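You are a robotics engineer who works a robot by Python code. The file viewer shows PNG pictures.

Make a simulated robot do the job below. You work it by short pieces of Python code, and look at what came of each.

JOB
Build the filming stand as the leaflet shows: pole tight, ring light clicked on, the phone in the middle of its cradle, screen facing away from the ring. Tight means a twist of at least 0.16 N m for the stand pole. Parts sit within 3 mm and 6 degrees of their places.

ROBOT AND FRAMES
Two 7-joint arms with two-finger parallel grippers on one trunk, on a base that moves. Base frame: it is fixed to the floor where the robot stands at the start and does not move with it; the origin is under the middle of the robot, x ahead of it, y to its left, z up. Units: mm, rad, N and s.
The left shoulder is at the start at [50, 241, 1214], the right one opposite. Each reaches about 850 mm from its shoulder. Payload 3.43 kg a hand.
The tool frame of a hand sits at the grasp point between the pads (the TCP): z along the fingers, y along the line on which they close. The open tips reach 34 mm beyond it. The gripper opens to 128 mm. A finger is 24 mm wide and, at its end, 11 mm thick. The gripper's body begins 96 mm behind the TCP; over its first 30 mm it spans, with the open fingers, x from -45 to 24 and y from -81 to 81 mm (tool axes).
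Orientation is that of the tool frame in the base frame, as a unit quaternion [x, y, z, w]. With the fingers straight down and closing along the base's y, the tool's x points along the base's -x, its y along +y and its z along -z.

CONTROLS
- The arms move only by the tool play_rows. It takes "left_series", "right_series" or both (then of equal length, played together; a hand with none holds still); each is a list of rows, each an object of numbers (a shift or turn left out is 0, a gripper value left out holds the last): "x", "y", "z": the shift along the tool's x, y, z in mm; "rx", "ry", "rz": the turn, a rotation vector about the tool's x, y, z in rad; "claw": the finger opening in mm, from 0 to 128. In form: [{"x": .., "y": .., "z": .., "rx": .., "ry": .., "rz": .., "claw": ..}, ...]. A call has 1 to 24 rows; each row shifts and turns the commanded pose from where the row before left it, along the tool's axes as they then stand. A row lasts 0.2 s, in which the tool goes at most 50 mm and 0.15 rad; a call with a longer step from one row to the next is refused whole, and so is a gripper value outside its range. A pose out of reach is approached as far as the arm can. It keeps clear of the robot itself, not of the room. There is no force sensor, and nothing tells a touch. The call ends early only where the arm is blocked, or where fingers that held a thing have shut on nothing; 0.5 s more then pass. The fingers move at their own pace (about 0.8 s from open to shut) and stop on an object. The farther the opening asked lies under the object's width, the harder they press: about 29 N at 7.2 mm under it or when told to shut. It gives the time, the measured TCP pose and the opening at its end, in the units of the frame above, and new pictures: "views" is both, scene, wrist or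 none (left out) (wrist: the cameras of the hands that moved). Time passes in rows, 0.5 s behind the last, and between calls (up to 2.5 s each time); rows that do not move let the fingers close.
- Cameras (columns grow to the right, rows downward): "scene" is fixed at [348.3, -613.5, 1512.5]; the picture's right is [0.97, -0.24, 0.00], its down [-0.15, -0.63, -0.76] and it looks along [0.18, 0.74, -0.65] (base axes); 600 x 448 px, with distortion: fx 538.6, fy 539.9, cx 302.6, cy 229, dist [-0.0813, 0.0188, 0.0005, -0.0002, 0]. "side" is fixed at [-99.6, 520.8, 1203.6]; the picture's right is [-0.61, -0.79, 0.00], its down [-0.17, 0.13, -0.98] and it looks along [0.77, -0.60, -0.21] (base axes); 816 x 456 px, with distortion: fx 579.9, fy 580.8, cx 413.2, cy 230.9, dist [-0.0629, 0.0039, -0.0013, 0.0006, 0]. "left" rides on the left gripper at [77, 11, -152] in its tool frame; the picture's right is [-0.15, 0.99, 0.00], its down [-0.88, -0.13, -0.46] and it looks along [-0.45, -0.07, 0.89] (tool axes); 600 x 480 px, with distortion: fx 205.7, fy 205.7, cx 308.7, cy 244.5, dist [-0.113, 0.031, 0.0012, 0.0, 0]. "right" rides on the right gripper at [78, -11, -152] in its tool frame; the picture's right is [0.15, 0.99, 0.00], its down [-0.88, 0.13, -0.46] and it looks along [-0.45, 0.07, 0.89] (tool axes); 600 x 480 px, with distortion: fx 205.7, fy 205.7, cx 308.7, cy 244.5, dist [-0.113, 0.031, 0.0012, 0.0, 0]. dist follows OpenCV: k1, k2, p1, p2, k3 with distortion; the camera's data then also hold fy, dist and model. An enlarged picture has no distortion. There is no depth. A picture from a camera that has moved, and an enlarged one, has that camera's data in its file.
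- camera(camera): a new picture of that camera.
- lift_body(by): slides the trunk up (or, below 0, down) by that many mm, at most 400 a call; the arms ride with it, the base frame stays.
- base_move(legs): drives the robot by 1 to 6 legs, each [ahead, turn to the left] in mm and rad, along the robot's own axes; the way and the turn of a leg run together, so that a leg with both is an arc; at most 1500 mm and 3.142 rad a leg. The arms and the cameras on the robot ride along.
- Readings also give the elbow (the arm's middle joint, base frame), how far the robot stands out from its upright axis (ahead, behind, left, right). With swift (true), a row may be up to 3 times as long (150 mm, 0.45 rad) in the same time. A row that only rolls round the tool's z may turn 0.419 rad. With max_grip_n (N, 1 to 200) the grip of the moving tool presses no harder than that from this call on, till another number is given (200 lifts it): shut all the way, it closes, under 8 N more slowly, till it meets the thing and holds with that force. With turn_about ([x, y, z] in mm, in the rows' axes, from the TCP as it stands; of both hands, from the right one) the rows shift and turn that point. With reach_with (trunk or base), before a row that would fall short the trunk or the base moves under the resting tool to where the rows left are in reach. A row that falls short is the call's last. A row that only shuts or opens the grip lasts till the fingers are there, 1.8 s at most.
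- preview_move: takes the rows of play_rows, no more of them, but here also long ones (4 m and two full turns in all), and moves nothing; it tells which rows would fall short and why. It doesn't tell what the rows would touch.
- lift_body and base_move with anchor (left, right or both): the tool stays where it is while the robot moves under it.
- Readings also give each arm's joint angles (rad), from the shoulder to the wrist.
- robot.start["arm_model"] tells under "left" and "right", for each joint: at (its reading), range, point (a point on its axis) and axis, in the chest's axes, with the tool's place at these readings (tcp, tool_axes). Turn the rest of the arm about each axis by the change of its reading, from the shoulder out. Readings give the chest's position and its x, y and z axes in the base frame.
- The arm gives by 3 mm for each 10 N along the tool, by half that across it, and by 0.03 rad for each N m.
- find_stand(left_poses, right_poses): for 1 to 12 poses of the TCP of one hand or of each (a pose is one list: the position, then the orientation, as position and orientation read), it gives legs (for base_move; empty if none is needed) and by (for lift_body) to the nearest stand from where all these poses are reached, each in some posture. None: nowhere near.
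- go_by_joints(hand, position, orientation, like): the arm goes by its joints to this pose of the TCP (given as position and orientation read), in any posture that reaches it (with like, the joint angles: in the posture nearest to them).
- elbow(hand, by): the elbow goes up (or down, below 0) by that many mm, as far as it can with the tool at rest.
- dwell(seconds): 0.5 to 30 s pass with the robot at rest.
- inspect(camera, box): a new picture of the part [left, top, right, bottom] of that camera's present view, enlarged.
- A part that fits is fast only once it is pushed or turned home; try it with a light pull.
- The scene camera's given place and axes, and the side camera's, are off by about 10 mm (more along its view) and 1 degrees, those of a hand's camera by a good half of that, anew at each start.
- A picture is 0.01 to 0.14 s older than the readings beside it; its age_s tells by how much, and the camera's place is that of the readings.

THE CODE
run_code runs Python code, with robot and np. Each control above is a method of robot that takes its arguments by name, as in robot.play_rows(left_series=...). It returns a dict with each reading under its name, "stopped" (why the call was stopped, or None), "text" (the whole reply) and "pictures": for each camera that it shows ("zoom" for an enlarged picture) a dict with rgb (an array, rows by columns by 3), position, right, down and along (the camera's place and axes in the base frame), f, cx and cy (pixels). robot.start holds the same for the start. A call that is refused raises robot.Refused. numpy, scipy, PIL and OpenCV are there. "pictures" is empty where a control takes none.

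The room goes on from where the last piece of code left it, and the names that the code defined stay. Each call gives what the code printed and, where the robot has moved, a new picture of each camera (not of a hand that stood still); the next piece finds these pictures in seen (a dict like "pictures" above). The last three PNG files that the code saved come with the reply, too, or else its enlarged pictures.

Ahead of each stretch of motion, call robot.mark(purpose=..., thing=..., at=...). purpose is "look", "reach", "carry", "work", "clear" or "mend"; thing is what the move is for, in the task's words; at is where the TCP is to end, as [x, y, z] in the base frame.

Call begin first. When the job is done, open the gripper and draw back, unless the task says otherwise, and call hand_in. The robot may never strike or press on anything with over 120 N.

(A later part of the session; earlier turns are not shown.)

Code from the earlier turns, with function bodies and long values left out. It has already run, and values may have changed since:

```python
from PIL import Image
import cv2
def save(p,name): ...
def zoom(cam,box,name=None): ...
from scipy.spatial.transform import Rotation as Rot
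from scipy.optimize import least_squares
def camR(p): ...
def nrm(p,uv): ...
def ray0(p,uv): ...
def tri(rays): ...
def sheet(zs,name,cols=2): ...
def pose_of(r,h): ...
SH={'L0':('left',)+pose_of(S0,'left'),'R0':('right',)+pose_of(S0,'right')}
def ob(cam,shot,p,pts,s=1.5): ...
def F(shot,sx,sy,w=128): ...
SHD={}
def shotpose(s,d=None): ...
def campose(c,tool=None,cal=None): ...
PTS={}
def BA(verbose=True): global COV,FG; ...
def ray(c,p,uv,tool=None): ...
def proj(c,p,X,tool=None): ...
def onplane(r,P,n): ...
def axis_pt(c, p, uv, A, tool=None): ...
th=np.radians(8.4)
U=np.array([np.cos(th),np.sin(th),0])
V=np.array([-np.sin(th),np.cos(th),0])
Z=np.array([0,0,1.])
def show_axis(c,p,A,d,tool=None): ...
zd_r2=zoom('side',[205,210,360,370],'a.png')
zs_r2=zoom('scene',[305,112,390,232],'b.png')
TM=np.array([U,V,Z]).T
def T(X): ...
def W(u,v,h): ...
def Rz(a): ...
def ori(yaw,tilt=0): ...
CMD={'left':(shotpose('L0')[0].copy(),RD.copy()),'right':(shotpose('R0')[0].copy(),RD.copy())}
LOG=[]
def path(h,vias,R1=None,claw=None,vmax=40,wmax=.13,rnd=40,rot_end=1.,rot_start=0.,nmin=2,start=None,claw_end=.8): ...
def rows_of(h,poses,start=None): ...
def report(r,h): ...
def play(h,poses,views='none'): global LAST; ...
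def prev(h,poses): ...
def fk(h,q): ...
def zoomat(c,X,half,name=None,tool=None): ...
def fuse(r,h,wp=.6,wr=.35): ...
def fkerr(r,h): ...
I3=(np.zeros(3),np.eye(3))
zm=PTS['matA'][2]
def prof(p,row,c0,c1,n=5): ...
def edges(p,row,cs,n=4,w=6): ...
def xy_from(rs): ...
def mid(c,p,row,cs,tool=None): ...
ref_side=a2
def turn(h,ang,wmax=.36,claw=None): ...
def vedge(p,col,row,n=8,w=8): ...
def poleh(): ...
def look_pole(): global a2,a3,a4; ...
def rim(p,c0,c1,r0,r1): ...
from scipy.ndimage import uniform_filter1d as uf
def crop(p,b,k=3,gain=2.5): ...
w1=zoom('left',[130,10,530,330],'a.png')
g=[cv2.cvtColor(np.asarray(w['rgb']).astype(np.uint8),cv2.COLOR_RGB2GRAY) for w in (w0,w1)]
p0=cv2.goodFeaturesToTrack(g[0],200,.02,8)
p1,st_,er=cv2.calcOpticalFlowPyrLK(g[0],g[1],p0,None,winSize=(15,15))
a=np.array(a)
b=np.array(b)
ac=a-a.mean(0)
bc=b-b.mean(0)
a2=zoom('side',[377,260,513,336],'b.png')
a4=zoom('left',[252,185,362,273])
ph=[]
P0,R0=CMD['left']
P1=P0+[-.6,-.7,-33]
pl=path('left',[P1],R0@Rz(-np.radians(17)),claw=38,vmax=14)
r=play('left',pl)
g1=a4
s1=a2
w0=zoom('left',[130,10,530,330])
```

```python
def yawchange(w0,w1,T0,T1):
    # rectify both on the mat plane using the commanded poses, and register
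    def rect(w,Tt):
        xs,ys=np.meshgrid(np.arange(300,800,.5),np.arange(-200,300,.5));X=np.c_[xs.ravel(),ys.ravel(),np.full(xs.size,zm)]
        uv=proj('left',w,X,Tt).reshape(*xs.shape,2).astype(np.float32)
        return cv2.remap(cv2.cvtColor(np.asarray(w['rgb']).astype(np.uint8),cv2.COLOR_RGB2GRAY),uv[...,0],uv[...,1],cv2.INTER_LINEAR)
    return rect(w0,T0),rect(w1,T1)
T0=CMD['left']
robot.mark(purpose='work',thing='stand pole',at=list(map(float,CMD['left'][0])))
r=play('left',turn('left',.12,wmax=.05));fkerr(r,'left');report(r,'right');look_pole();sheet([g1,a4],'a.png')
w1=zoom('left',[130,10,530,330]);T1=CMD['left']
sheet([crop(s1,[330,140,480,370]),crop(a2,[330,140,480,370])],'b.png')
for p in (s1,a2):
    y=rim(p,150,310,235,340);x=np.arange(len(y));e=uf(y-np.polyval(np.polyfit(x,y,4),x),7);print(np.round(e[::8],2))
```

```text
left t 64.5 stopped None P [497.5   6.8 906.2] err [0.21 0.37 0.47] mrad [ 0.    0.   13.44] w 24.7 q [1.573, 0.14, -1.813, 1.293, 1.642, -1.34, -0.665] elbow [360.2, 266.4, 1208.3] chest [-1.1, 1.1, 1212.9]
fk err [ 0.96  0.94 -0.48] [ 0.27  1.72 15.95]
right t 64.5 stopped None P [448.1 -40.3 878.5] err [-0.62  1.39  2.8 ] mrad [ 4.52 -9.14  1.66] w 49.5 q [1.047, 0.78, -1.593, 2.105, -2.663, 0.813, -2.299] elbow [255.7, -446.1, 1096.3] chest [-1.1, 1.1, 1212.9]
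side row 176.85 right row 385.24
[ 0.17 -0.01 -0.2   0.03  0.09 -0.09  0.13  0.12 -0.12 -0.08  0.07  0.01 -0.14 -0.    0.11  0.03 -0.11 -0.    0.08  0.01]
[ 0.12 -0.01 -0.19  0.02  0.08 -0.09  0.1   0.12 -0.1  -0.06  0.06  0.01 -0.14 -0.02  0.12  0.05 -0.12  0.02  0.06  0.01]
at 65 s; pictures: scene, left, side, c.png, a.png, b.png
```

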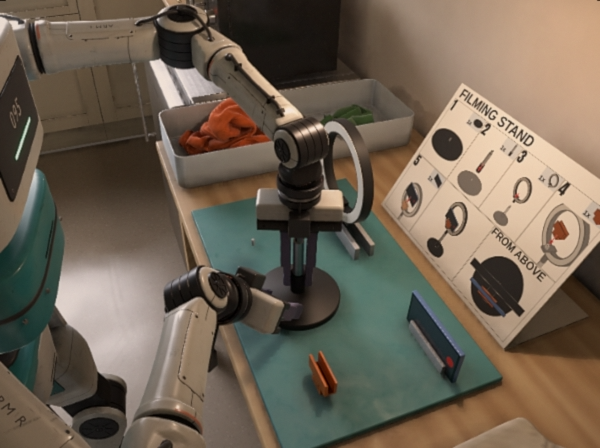

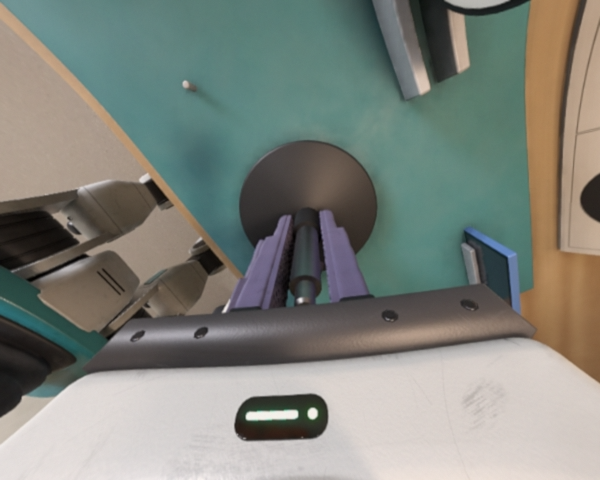

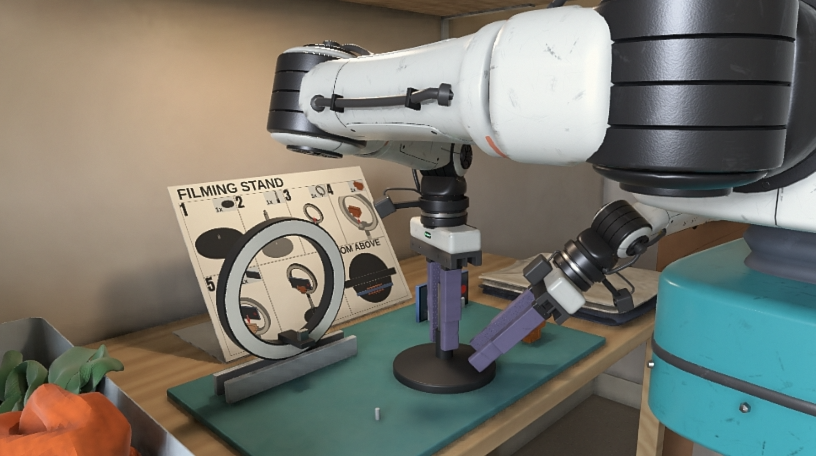

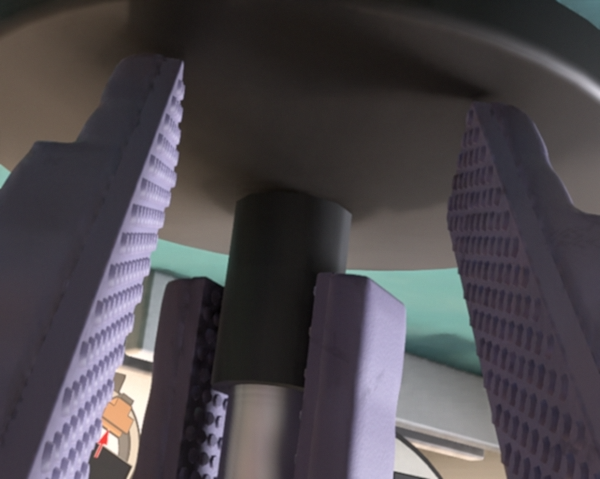

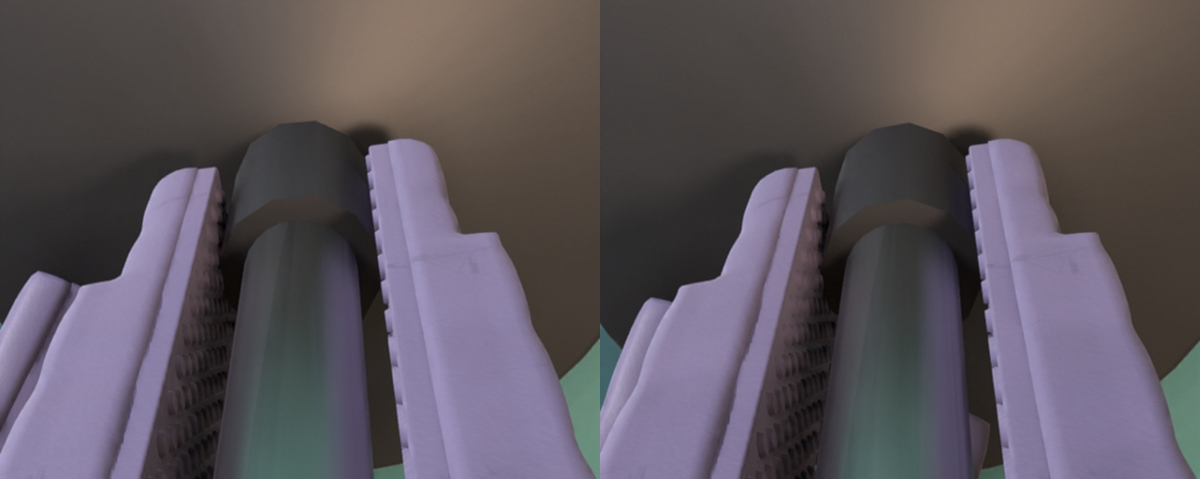

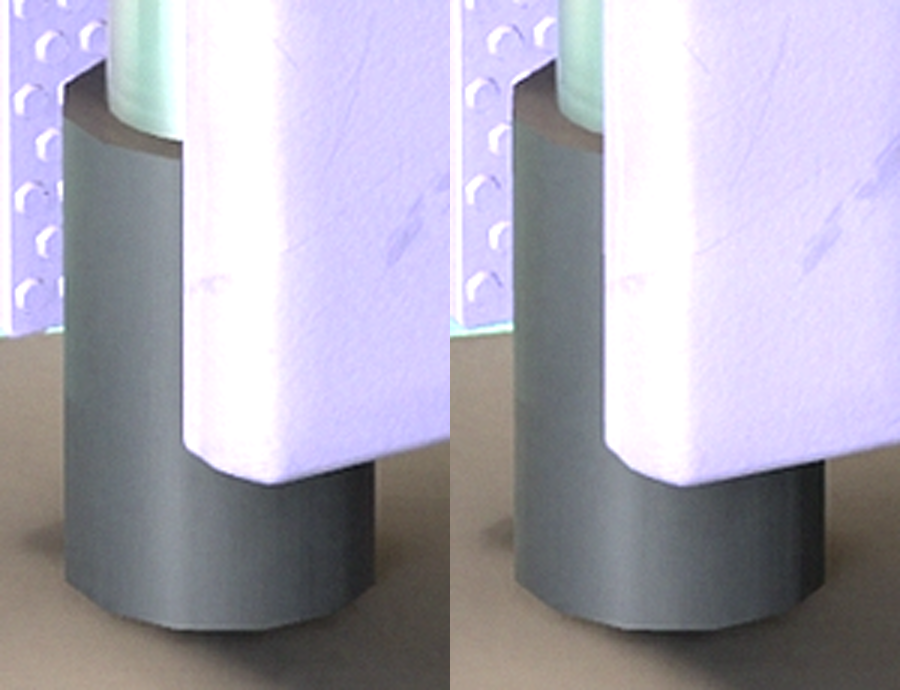

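```python
ctr=np.mean([PTS[n] for n in ('b_br','b_bl')],axis=0); print(T(ctr),T(PTS['peg']),T((PTS['railR']+PTS['rail2R'])/2))
ur=T((PTS['railR']+PTS['rail2R'])/2)[0]-.2; vr=np.mean([T(PTS[n])[1] for n in ('b_br','b_bl','b_fl','b_fr','peg')]);print(ur,vr)
P0,R0=CMD['left']
robot.mark(purpose='clear',thing='stand pole',at=list(map(float,P0)))
r=play('left',[(P0,R0,44)]);fkerr(r,'left')
R_ring=ori(th-np.pi/2);Prg=W(ur,vr,226)
pl=path('left',[np.r_[P0[:2],zm+285],W(ur,vr,308),W(ur,vr,272)],R_ring,claw=None,rnd=70,rot_start=.2,rot_end=.8)
pl=[(p,R,56 if p[2]>zm+150 else None) for p,R,_ in pl]
print(len(pl),[T(p).round() for p,_,_ in pl]);pv=prev('left',pl)
if r['left_width']>40 and 'every row is in reach' in pv['text']:
    robot.mark(purpose='reach',thing='ring light',at=list(map(float,Prg)))
    r=play('left',pl);fkerr(r,'left')
    a1=zoomat('scene',W(ur,vr,230),50,'a.png');a2=zoomat('side',W(ur,vr,230),68,'b.png');a3=zoom('left',[222,150,392,286],'c.png')
```

```text
[657.51  92.58  62.71] [611.95  92.64  76.69] [648.01 -14.95  30.45]
647.8130209458052 92.5739298812475
left t 65.3 stopped None P [497.4   6.7 907.1] err [0.11 0.27 1.37] mrad [ 1.22 -1.58  6.25] w 44.0 q [1.573, 0.138, -1.813, 1.292, 1.642, -1.34, -0.675] elbow [360.2, 266.4, 1208.3] chest [-1.0, 1.1, 1212.9]
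fk err [ 0.82  0.19 -0.46] [0.3  1.49 4.92]
14 [array([493., -66.,  84.]), array([493., -66., 107.]), array([493., -66., 142.]), array([493., -66., 182.]), array([493., -66., 221.]), array([500., -59., 259.]), array([521., -38., 285.]), array([548., -10., 293.]), array([575.,  18., 297.]), array([603.,  46., 301.]), array([628.,  72., 303.]), array([646.,  90., 296.]), array([648.,  93., 280.]), array([648.,  93., 272.])]
every row is in reach
left t 68.5 stopped None P [ 626.3  187.3 1101. ] err [-1.04  1.08 -2.22] mrad [-2.82 -0.21 -2.18] w 55.8 q [1.831, 0.218, -1.731, 0.628, 1.808, -1.714, -1.018] elbow [347.8, 288.9, 1288.9] chest [-0.9, 1.2, 1213.1]
fk err [-0.15  2.22 -2.18] [-5.34 -0.25 -1.12]
at 68 s; pictures: scene, left, side, a.png, b.png, c.png
```

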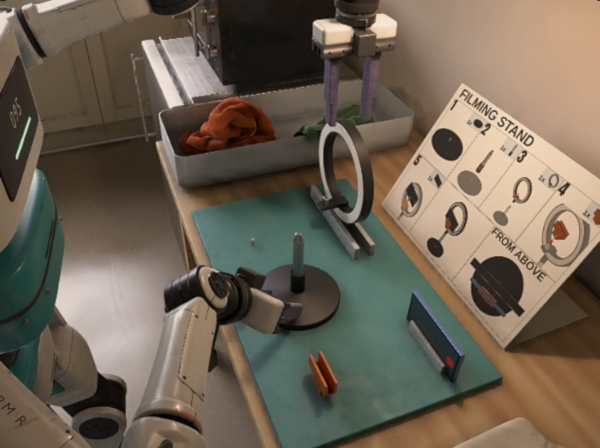

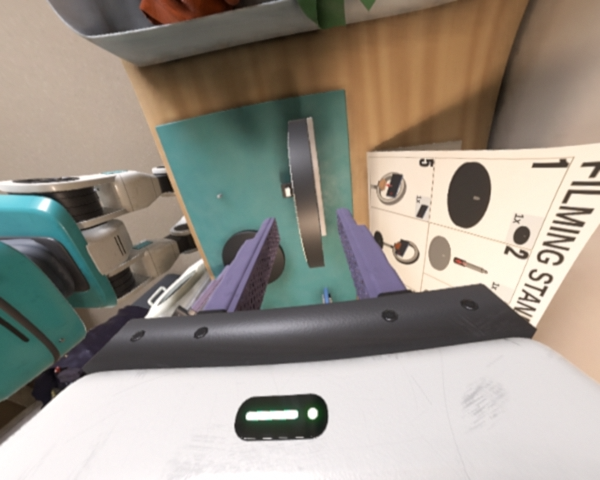

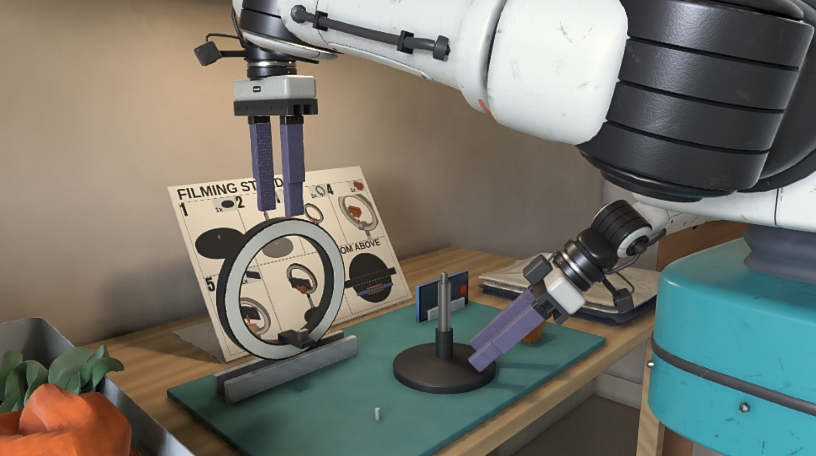

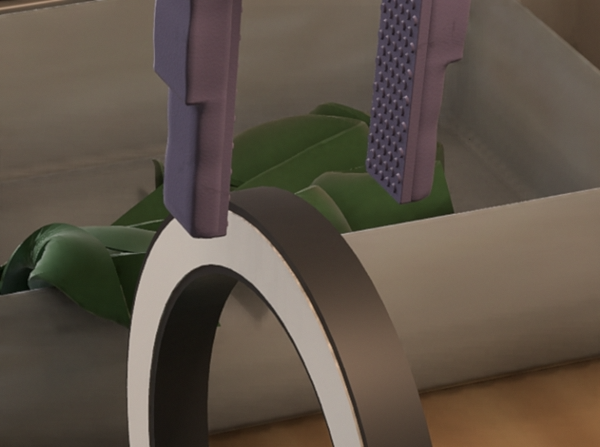

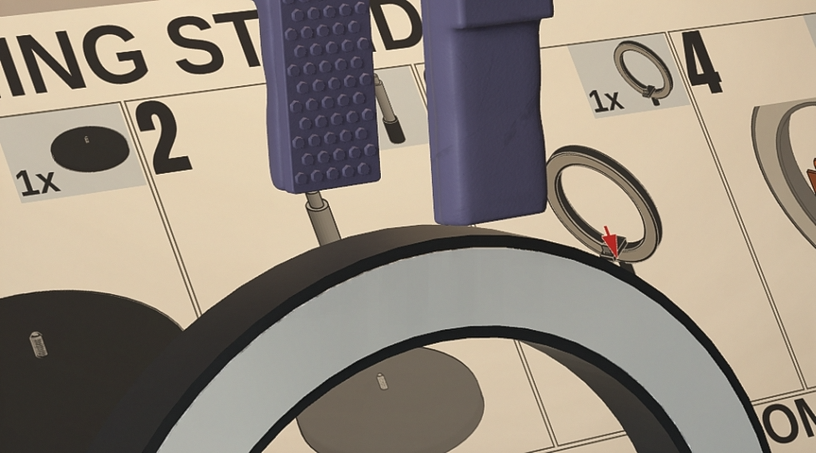

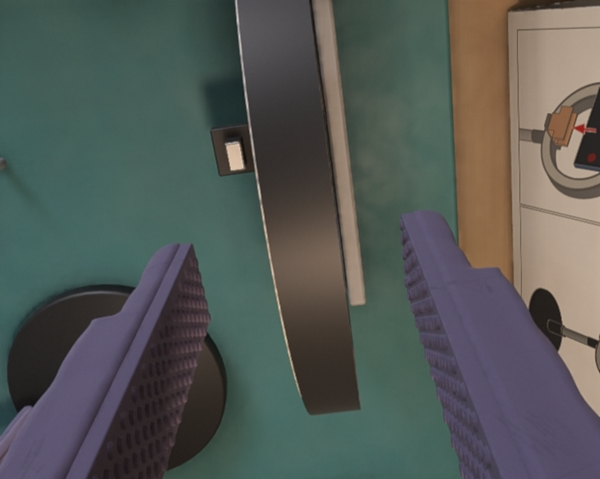

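```python
SH['L4']=('left',)+fuse(r,'left',.85,.8)
ob('scene',None,a1,{F('L4',-1,-1,56):(226,235),F('L4',-1,1,56):(400,204),F('L4',1,1,56):(366,172,2)})
ob('side',None,a2,{F('L4',1,1,56):(295,194),F('L4',-1,1,56):(381,181),F('L4',1,-1,56):(435,222)})
ob('left','L4',a3,{F('L4',1,-1,56):(192,244),F('L4',1,1,56):(402,213),'peg':(235,156.5),'b_fl':(211,131),'b_fr':(218,175.5),'lfBL':(518,29)})
BA(False);zm=PTS['matA'][2];print(zm,{s:SHD[s].round(2) for s in SHD})
P,R=shotpose('L4');print('hand',T(P),'cmd',T(CMD['left'][0]))
for n in ['b_fl','b_fr','b_br','b_bl','peg','railR','rail2R','stud','c_nr','c_nl','c_fl','c_fr','phL','phR']: print(n,T(PTS[n]))
def circ(c,a,b,r,n=90): t=np.linspace(0,2*np.pi,n)[:,None];return c+r*(np.cos(t)*a+np.sin(t)*b)
def overlay(c,p,curves,name,tool=None,k=2):
    im=cv2.resize(np.asarray(p['rgb']).astype(np.uint8),None,fx=k,fy=k,interpolation=cv2.INTER_CUBIC)
    for X in curves:
        for u,v in (proj(c,p,X,tool)+.5)*k-.5:
            if abs(u)<5000 and abs(v)<5000: cv2.circle(im,(int(round(u)),int(round(v))),1,(0,255,0),-1)
    Image.fromarray(im).save(name)
ur=T((PTS['railR']+PTS['rail2R'])/2)[0]-.2; vr=np.mean([T(PTS[n])[1] for n in ('b_br','b_bl','b_fl','b_fr','peg')]);print(ur,vr)
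cv_=[circ(W(ur+s*10,vr,130),V,Z,rr,150) for s in(1,-1) for rr in(75,99)]
overlay('left',a3,cv_,'a.png',(P,R));overlay('side',zd_r2,cv_,'b.png');overlay('scene',zs_r2,cv_,'c.png')
pt_s=zoom('scene',[246,205,346,280]);pt_d=zoom('side',[377,240,513,316])
```

```text
831.2826194882026 {'L0': array([-0.43, -0.06, -0.2 ,  0.  ,  0.  , -0.  ]), 'R0': array([ 0.26, -0.01, -0.15, -0.  ,  0.  , -0.  ]), 'L1': array([ 0.16, -0.79,  0.29, -0.  , -0.  ,  0.  ]), 'L2': array([-0.02, -0.04, -0.32, -0.  , -0.  ,  0.  ]), 'L3': array([ 0.46,  0.1 ,  0.23,  0.  , -0.  ,  0.  ]), 'R1': array([-0.57,  0.62, -0.42, -0.  ,  0.  ,  0.  ]), 'L4': array([ 0.11,  0.15,  0.52, -0.  ,  0.  , -0.  ])}
hand [647.2   93.75 270.57] cmd [647.81  92.57 271.94]
b_fl [600.02 104.14  62.77]
b_fr [600.09  80.81  62.3 ]
b_br [657.3   80.88  62.69]
b_bl [657.59 104.09  62.67]
peg [611.95  92.57  76.6 ]
railR [632.2  -15.2   30.29]
rail2R [663.61 -14.69  30.54]
stud [491.84 -66.96  35.16]
c_nr [ 451.93 -276.6    43.24]
c_nl [ 452.05 -216.48   43.18]
c_fl [ 470.88 -216.69   43.2 ]
c_fr [ 470.84 -276.6    43.21]
phL [ 651.58 -178.06   68.55]
phR [ 650.7  -315.85   68.37]
647.7015079260149 92.49881241288477
at 68 s; pictures: a.png, b.png, c.png
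```

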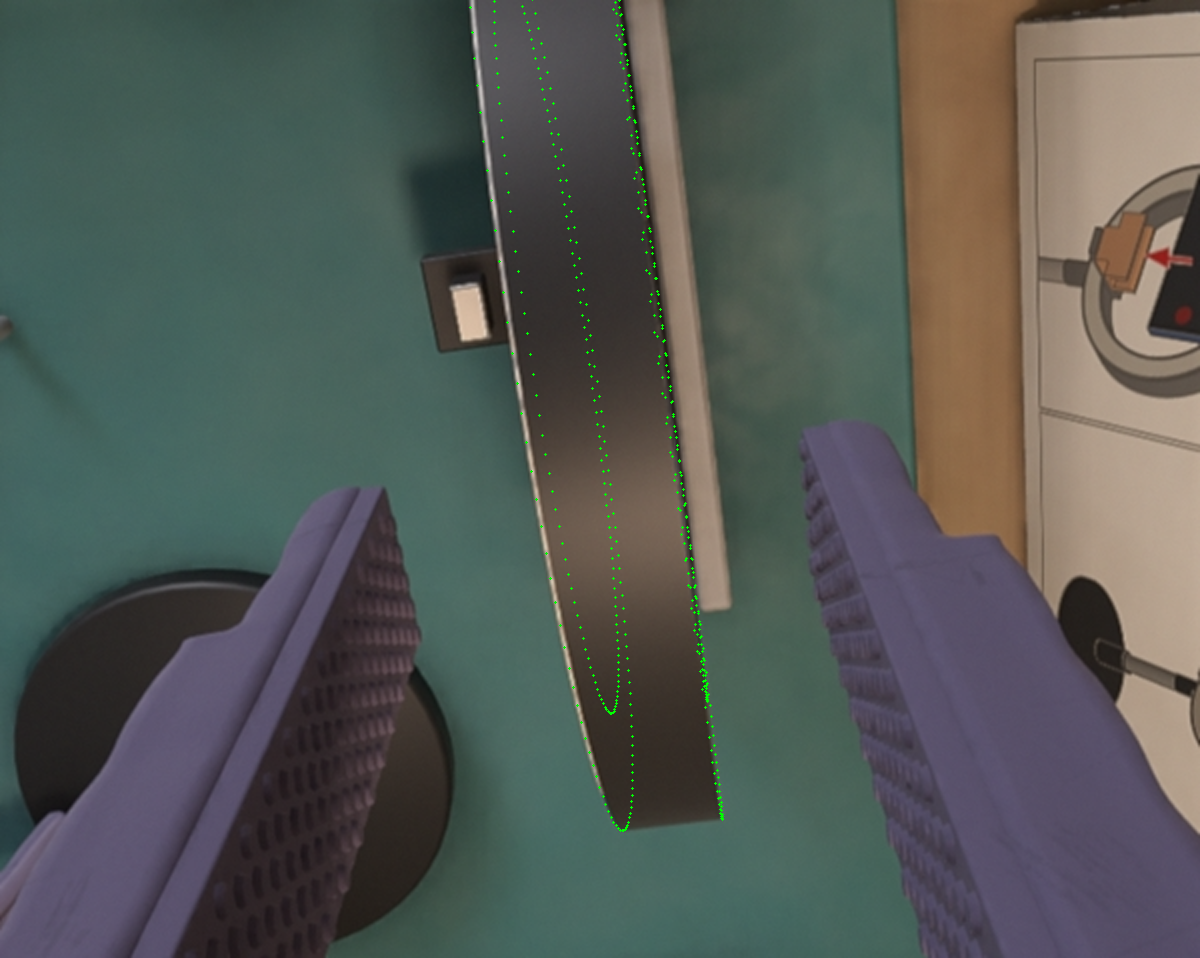

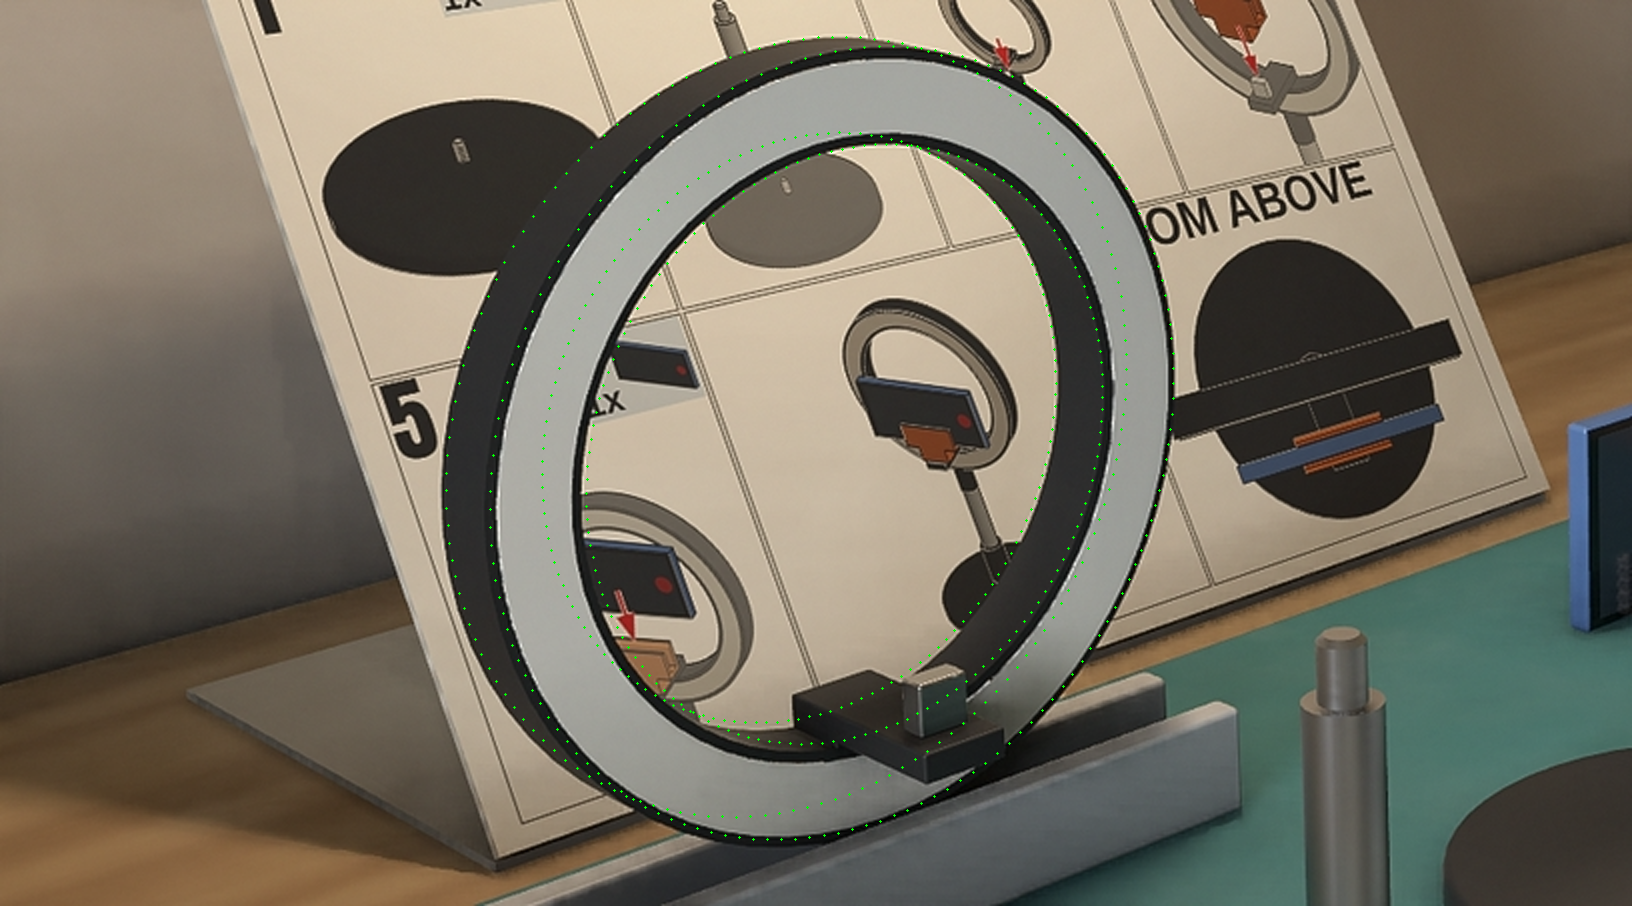

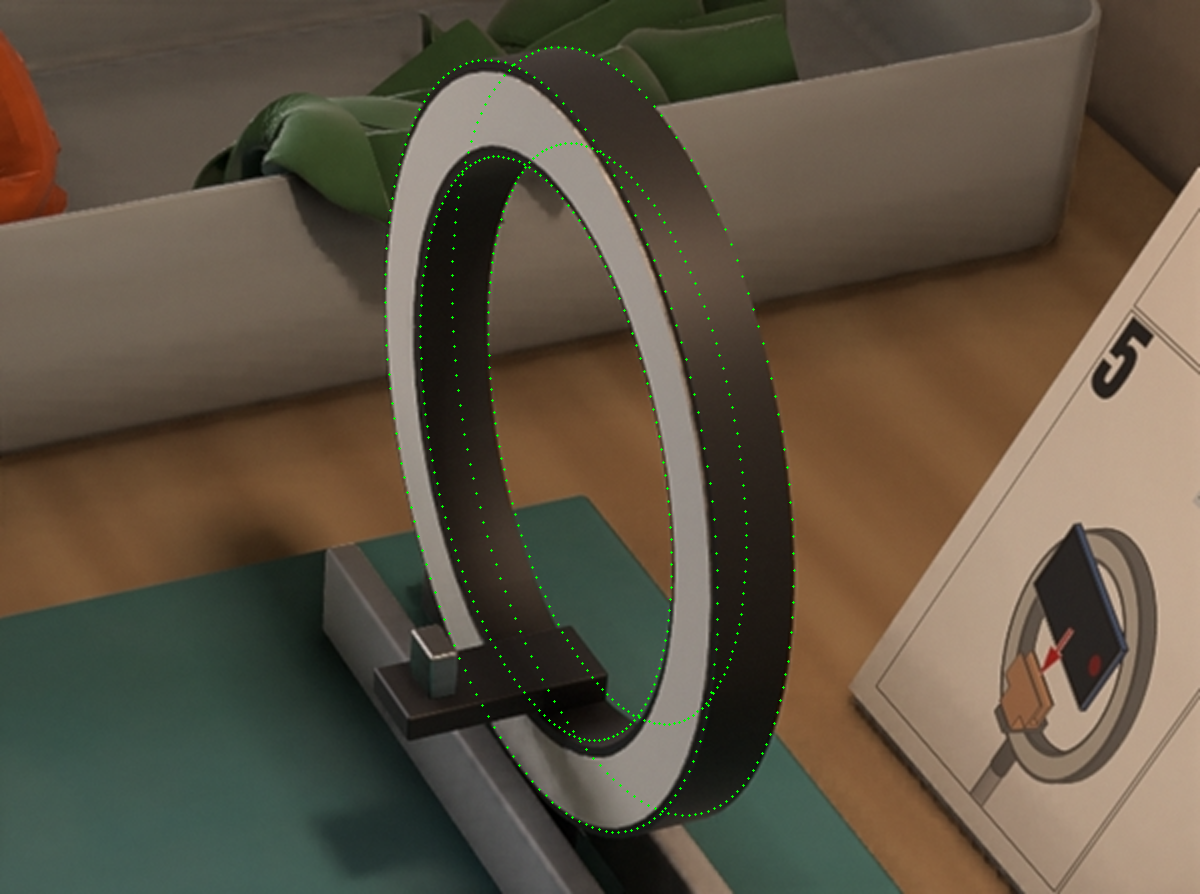

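```python
Prg=W(ur+.7,vr-.9,227)
pl=path('left',[Prg],vmax=18);pl.append((pl[-1][0],pl[-1][1],0))
Bn=PTS['stud'];Pov=np.r_[Bn[:2],Prg[2]+154]
pl2=path('left',[Prg+[0,0,175],Pov+[0,0,24],Pov],start=(Prg,R_ring),rnd=90,vmax=32)
pv=prev('left',pl+pl2)
if 'every row is in reach' in pv['text']:
    robot.mark(purpose='reach',thing='ring light',at=list(map(float,Prg)))
    r=play('left',pl);fkerr(r,'left')
    a1=zoom('scene',[305,112,390,232]);a2=zoom('side',[205,210,360,370]);a3=zoom('left',[222,150,392,286]);ring_in_hand0=a3
    overlay('side',a2,cv_,'b.png',k=1);overlay('scene',a1,cv_,'a.png',k=1);sheet([pt_s,pt_d],'c.png')
```

```text
left hand would fall short: row 11 (row 11: joint 4 at its end (1 is at the shoulder); short by 10.0 mm and 0.0 rad; another posture of the arm reaches the last pose; with reach_with the robot looks for a place from which the rows are in reach)
at 68 s; pictures: scene, side
```

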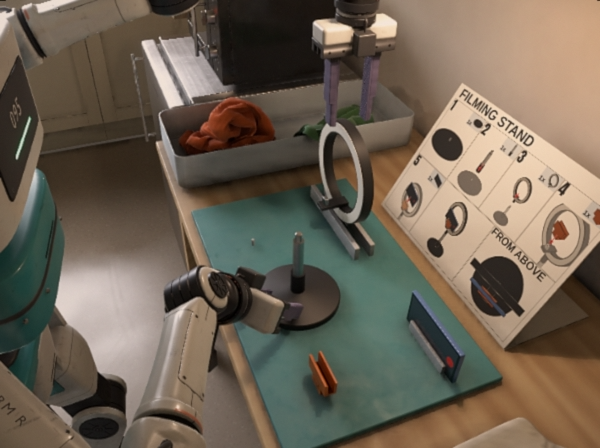

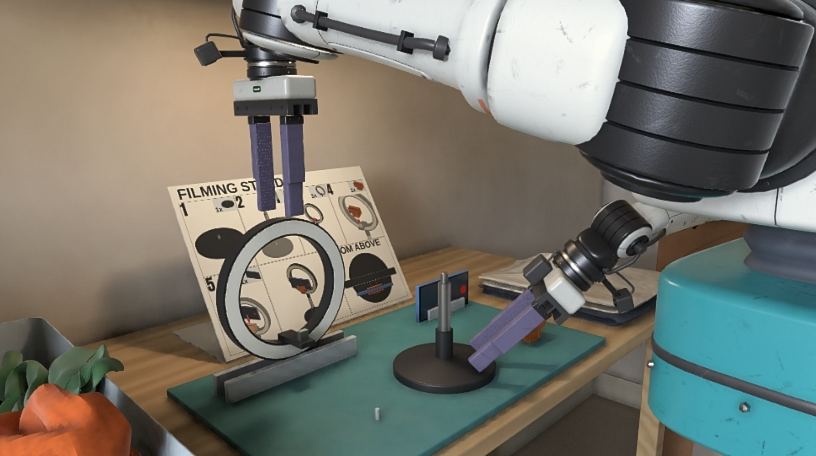

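```python
def ring_path(Pov,start=None): return path('left',[Prg+[0,0,72],Prg-80*U-55*V+[0,0,168],Pov+[0,0,20],Pov],start=start,rnd=30,vmax=30)
pv=prev('left',pl+ring_path(Pov,(Prg,R_ring)))
if 'every row is in reach' in pv['text']:
    robot.mark(purpose='reach',thing='ring light',at=list(map(float,Prg)))
    r=play('left',pl);fkerr(r,'left')
    a1=zoom('scene',[305,112,390,232]);a2=zoom('side',[205,210,360,370]);a3=zoom('left',[222,150,392,286]);ring_in_hand0=a3
    overlay('side',a2,cv_,'b.png',k=1);overlay('scene',a1,cv_,'a.png',k=1);sheet([pt_s,pt_d],'c.png')
```

```text
every row is in reach
left t 70.5 stopped None P [ 627.1  186.4 1056.7] err [-0.96  1.06 -1.58] mrad [-3.92 -4.54  0.64] w 19.7 q [1.759, 0.255, -1.724, 0.717, 1.772, -1.637, -0.969] elbow [350.8, 299.4, 1264.6] chest [-0.9, 1.2, 1213.1]
fk err [-0.43  0.32 -2.59] [-3.5  -1.1   0.11]
at 71 s; pictures: scene, left, side, b.png, a.png, c.png
```

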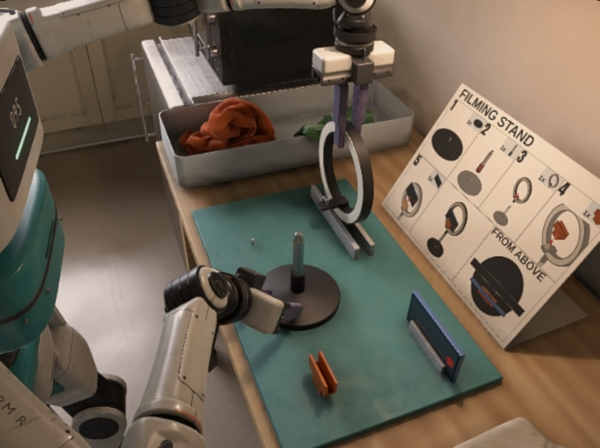

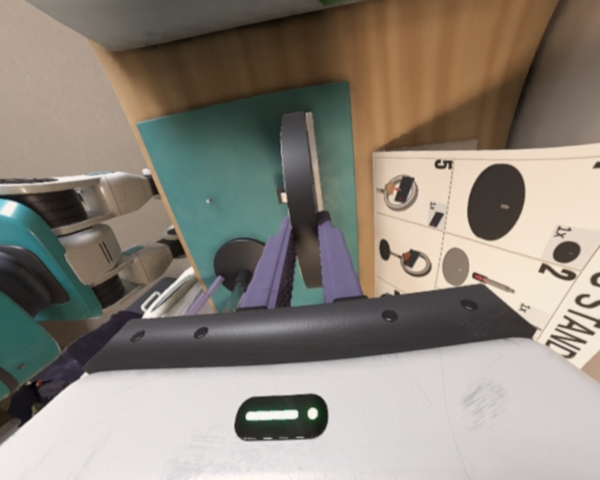

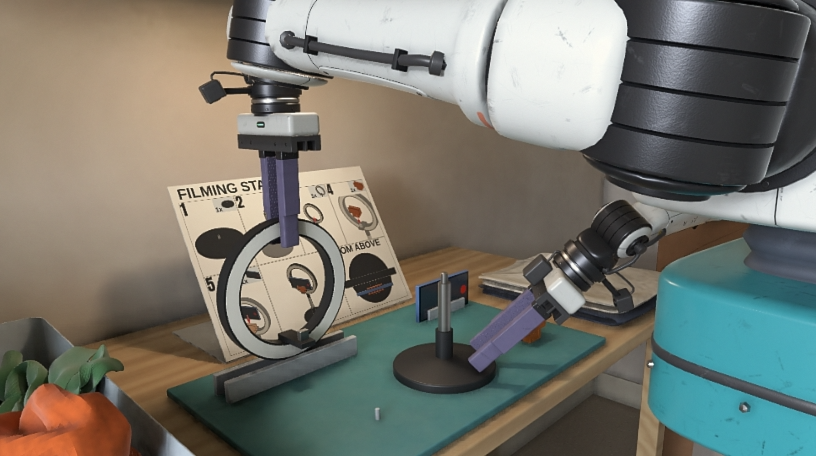

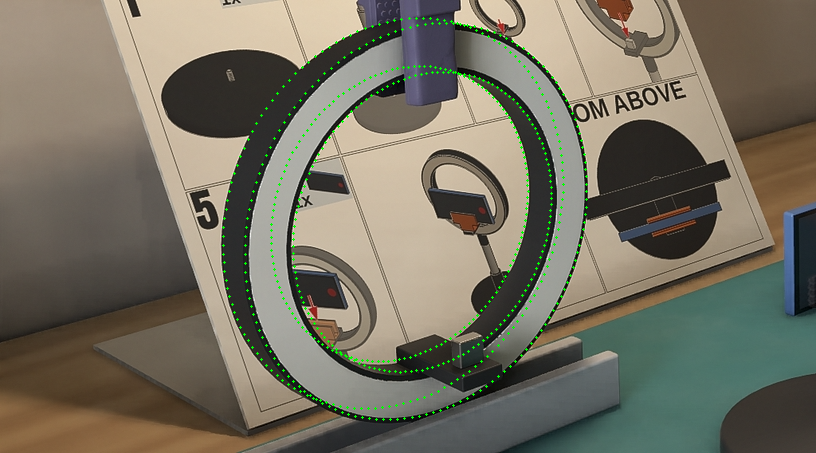

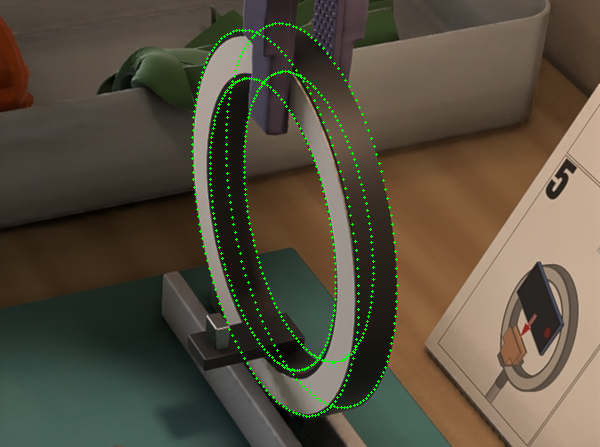

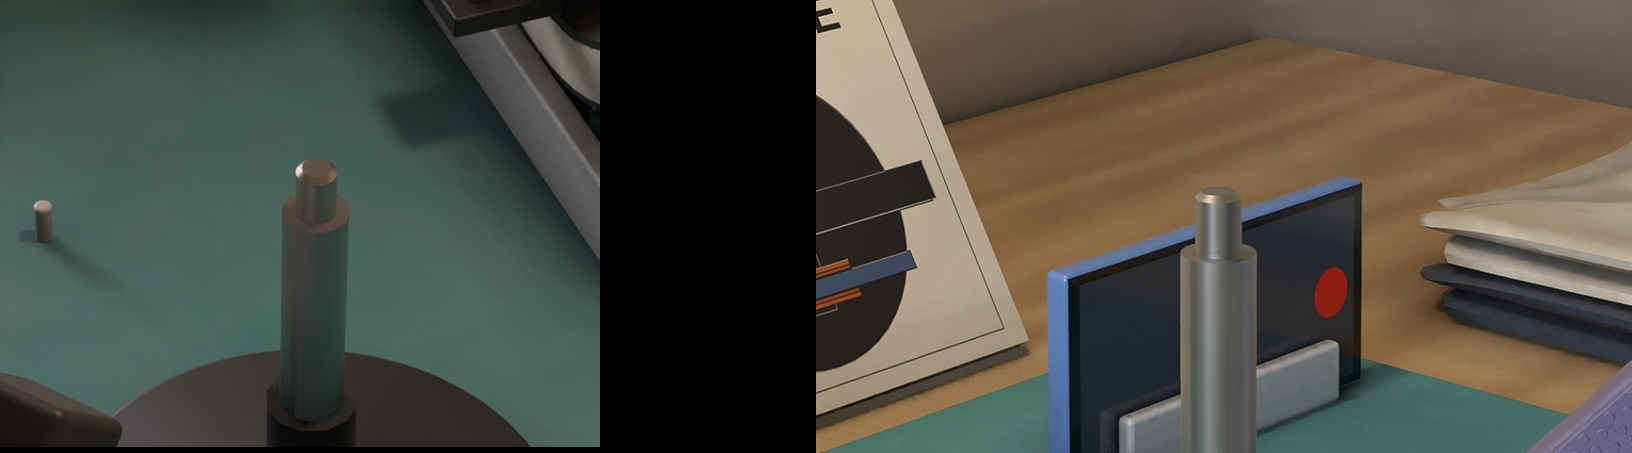

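```python
PT,e=tri([ray('scene',pt_s,(316.5,168)),ray('side',pt_d,(402,191.5))]);print(PT,T(PT),e)
Pov=Prg+np.r_[(PT-W(ur,vr,0))[:2],T(PT)[2]+8]+[.2,.5,0]
robot.mark(purpose='carry',thing='ring light',at=list(map(float,Pov)))
pl=ring_path(Pov);print([T(p).round() for p,_,_ in pl])
r=play('left',pl);fkerr(r,'left');report(r,'right')
def look_ring():
    global a1,a2,a3
    a1=zoom('scene',[246,180,346,255],'a.png');a2=zoom('side',[377,220,513,296],'b.png');a3=zoom('left',[222,150,392,286]);sheet([ring_in_hand0,a3],'c.png')
look_ring()
```

```text
[497.06   6.33 979.33] [492.66 -66.35 148.05] [0.0, 0.0]
[array([648.,  92., 234.]), array([648.,  92., 250.]), array([648.,  92., 274.]), array([642.,  87., 302.]), array([627.,  77., 325.]), array([609.,  65., 346.]), array([592.,  53., 366.]), array([575.,  40., 386.]), array([556.,  19., 396.]), array([539.,  -4., 398.]), array([522., -28., 400.]), array([507., -48., 401.]), array([496., -63., 399.]), array([494., -67., 389.]), array([494., -67., 383.])]
left t 73.9 stopped None P [ 499.2    7.  1216.1] err [1.11 0.96 1.77] mrad [0.   0.   1.95] w 19.7 q [2.061, 0.042, -1.585, 0.96, 1.979, -1.852, -0.449] elbow [324.8, 237.7, 1359.1] chest [-0.9, 1.2, 1213.6]
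fk err [ 2.03  2.33 -0.45] [1.26 1.39 2.42]
right t 73.9 stopped None P [448.6 -41.  879. ] err [-0.12  0.69  3.3 ] mrad [ 3.81 -9.43  3.36] w 49.5 q [1.047, 0.78, -1.595, 2.103, -2.665, 0.812, -2.299] elbow [255.7, -446.1, 1096.3] chest [-0.9, 1.2, 1213.6]
at 74 s; pictures: scene, left, side, a.png, b.png, c.png
```

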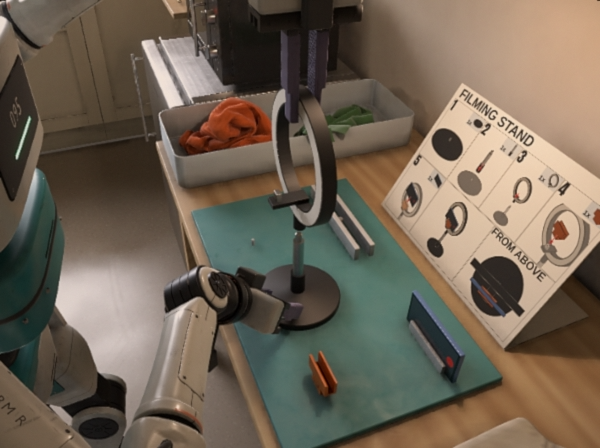

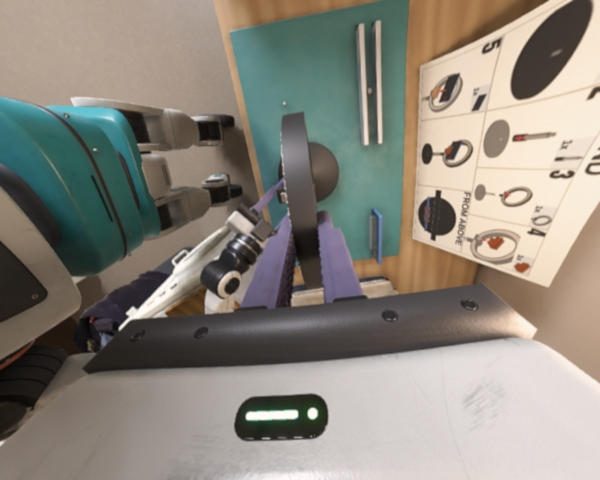

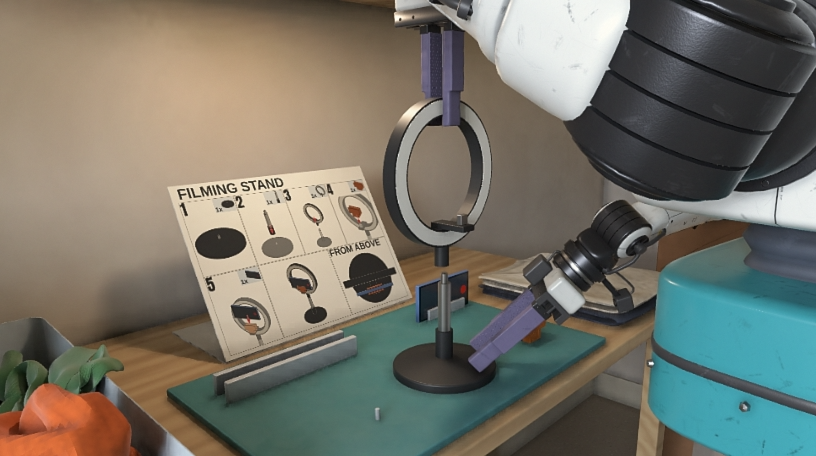

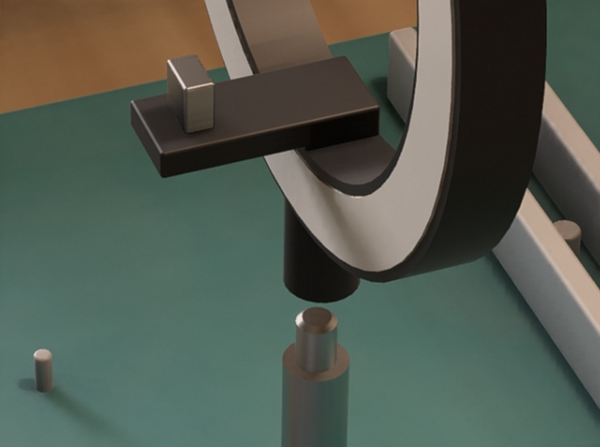

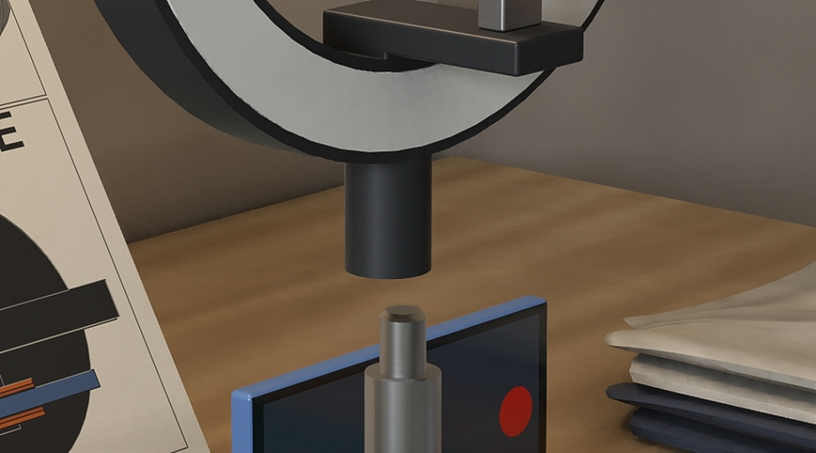

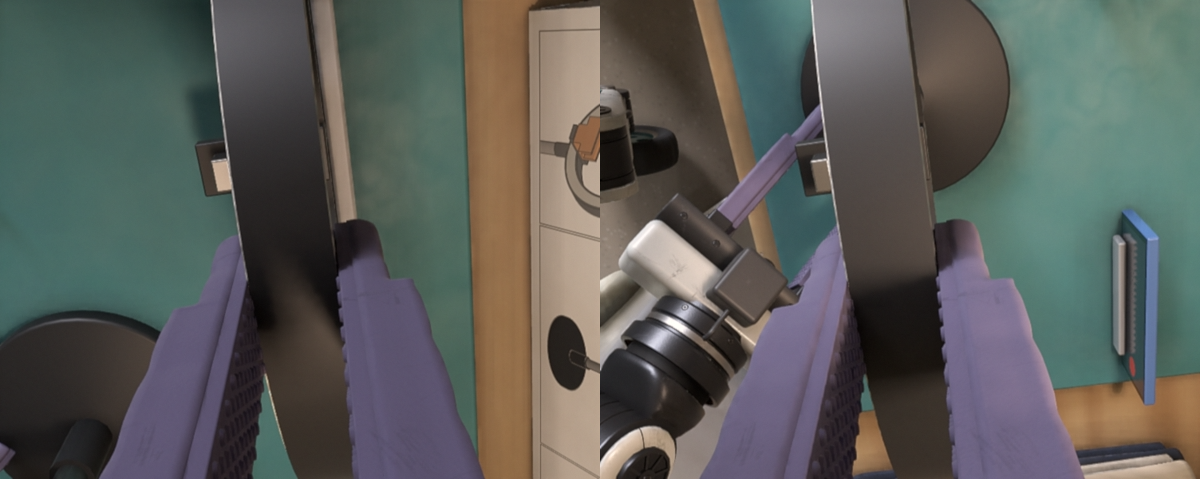

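```python
so=xy_from([mid('scene',a1,283,[285,359]),mid('side',a2,260,[345,431])])[0]
sp=xy_from([mid('scene',a1,335,[295,337]),mid('side',a2,328,[380,426])])[0]
print(so,sp,sp-so, edges(a1,283,[285,359]),edges(a1,270,[284]),edges(a2,260,[345,431]))
show_axis('side',a2,np.r_[so,0],{'L':(345,269.5),'R':(431,270)})
from scipy.ndimage import map_coordinates
def fit_edges(views,curves,P,R,search=(6,4,3),free=range(6),thr=8,prior=(3,3,3,.03,.03,.03)):
    # views: (cam,pic,tool,[curve indices]); curves: arrays in the object's frame
    x=np.zeros(6);free=list(free)
    tf=lambda X,x:(X@(Rot.from_rotvec(x[3:]).as_matrix()@R).T)+P+x[:3]
    for w in search:
        M=[]
        for c,p,tool,idx in views:
            im=np.asarray(p['rgb']).astype(float)
            for i in idx:
                X=curves[i];uv=proj(c,p,tf(X,x),tool);tg=np.gradient(uv,axis=0);n=np.c_[-tg[:,1],tg[:,0]];n/=np.linalg.norm(n,axis=1)[:,None]
                s=np.arange(-w-1,w+1.01,.25);S=uv[:,None]+s[None,:,None]*n[:,None]
                g=np.stack([map_coordinates(im[...,k],[S[...,1],S[...,0]],order=1,mode='nearest') for k in range(3)],-1)
                d=np.linalg.norm(g[:,8:]-g[:,:-8],axis=2);j=d.argmax(1)
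                ok=(d.max(1)>thr)&(j>0)&(j<d.shape[1]-1)&(uv[:,0]>w)&(uv[:,1]>w)&(uv[:,0]<im.shape[1]-w)&(uv[:,1]<im.shape[0]-w)
                M.append((c,p,tool,X[ok],uv[ok]+s[4:-4][j[ok]][:,None]*n[ok],n[ok]))
        def res(y):
            z=x.copy();z[free]=y
            return np.concatenate([((proj(c,p,tf(X,z),tool)-m)*n).sum(1) for c,p,tool,X,m,n in M if len(X)]+[z/np.array(prior)*.5])
        o=least_squares(res,x[free],loss='cauchy',f_scale=.7,x_scale=np.array([1,1,1,.01,.01,.01])[free]);x[free]=o.x
    rr=res(o.x);print('n',len(rr),'median',np.median(np.abs(rr)).round(2))
    return P+x[:3],Rot.from_rotvec(x[3:]).as_matrix()@R
ex,ey,ez=np.eye(3)
RING=[circ(np.array([-10.6,0,129.3]),ey,ez,96.5,120),circ(np.array([-10.6,0,129.3]),ey,ez,78.5,120)]
rv=lambda R:(TM.T@Rot.from_matrix(R@TM.T).as_rotvec())*1000
Pr0,Rr0=fit_edges([('side',zd_r2,None,[0,1]),('scene',zs_r2,None,[0,1])],RING,W(ur,vr,0),TM);print(T(Pr0),rv(Rr0),ur,vr)
def ringpose(guess,save_=False):
    global rs,rd
    rs=zoom('scene',[255,80,355,240]);rd=zoom('side',[370,92,510,272])
    P,R=fit_edges([('side',rd,None,[0,1]),('scene',rs,None,[0,1])],RING,*guess);print('ring',T(P),P,'rot uvz mrad',rv(R))
    if save_: overlay('side',rd,[c@R.T+P for c in RING],'b.png',k=1);overlay('scene',rs,[c@R.T+P for c in RING],'a.png',k=1)
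    return P,R
RP=ringpose((np.r_[so,zm+157],TM),True)
```

```text
[498.87   9.3 ] [496.87   5.7 ] [-2.  -3.6] [284.18 358.57] [283.36] [344.83 430.71]
L -10.0 989.4 158.1
R 10.1 989.3 158.1
n 467 median 0.55
[647.02  92.93  -0.29] [-0.44  6.58 -2.03] 647.7015079260149 92.49881241288477
n 435 median 0.47
ring [494.46 -63.51 157.22] [498.43   9.4  988.5 ] rot uvz mrad [-0.26  2.43 -0.91]
at 74 s; pictures: b.png, a.png
```

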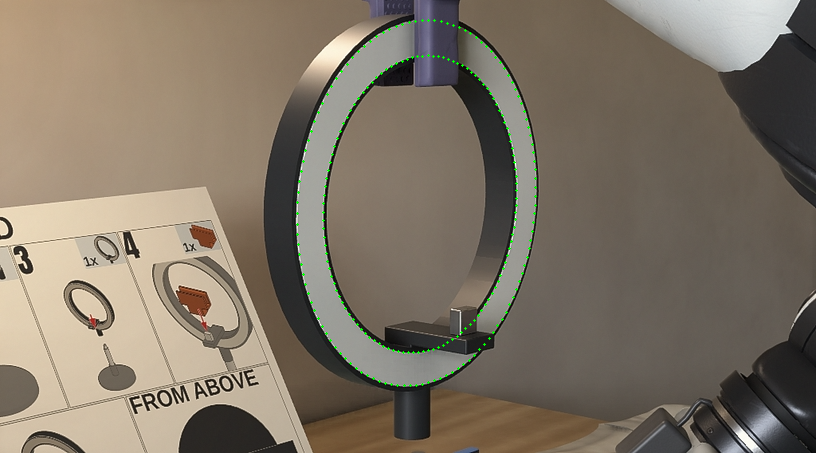

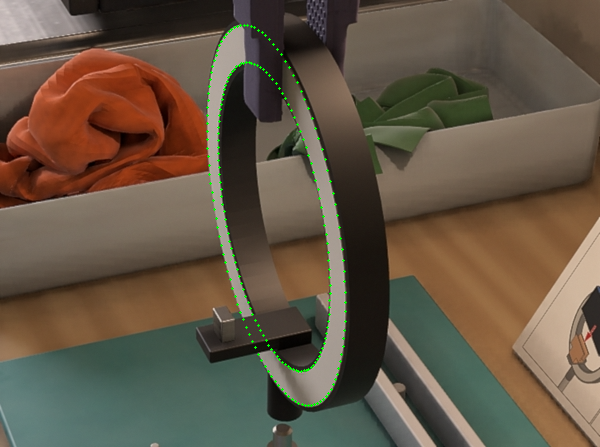

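```python
P0,R0=CMD['left'];P1=P0+[-1.9,-3.3,-7.5]
robot.mark(purpose='carry',thing='ring light',at=list(map(float,P1+[0,0,-17])))
r=play('left',path('left',[P1],vmax=4));fkerr(r,'left');look_ring()
so=xy_from([mid('scene',a1,305,[280,354]),mid('side',a2,290,[359,445])])[0];print(so,np.array([497.0,5.9])-so,edges(a1,305,[280,354]),edges(a2,290,[359,445]),edges(a2,385,[364,441]))
```

```text
left t 74.8 stopped None P [ 496.6    3.5 1206.2] err [ 0.41  0.76 -0.63] mrad [0.   0.   1.95] w 19.7 q [2.049, 0.044, -1.583, 0.991, 1.977, -1.836, -0.426] elbow [323.1, 234.1, 1357.4] chest [-0.9, 1.1, 1213.6]
fk err [ 0.21  0.48 -1.03] [ 0.76  3.25 -0.63]
[495.95   5.66] [1.05 0.24] [275.57 351.26] [364.93 450.53] [363.95 440.87]
at 75 s; pictures: scene, left, side, a.png, b.png, c.png
```

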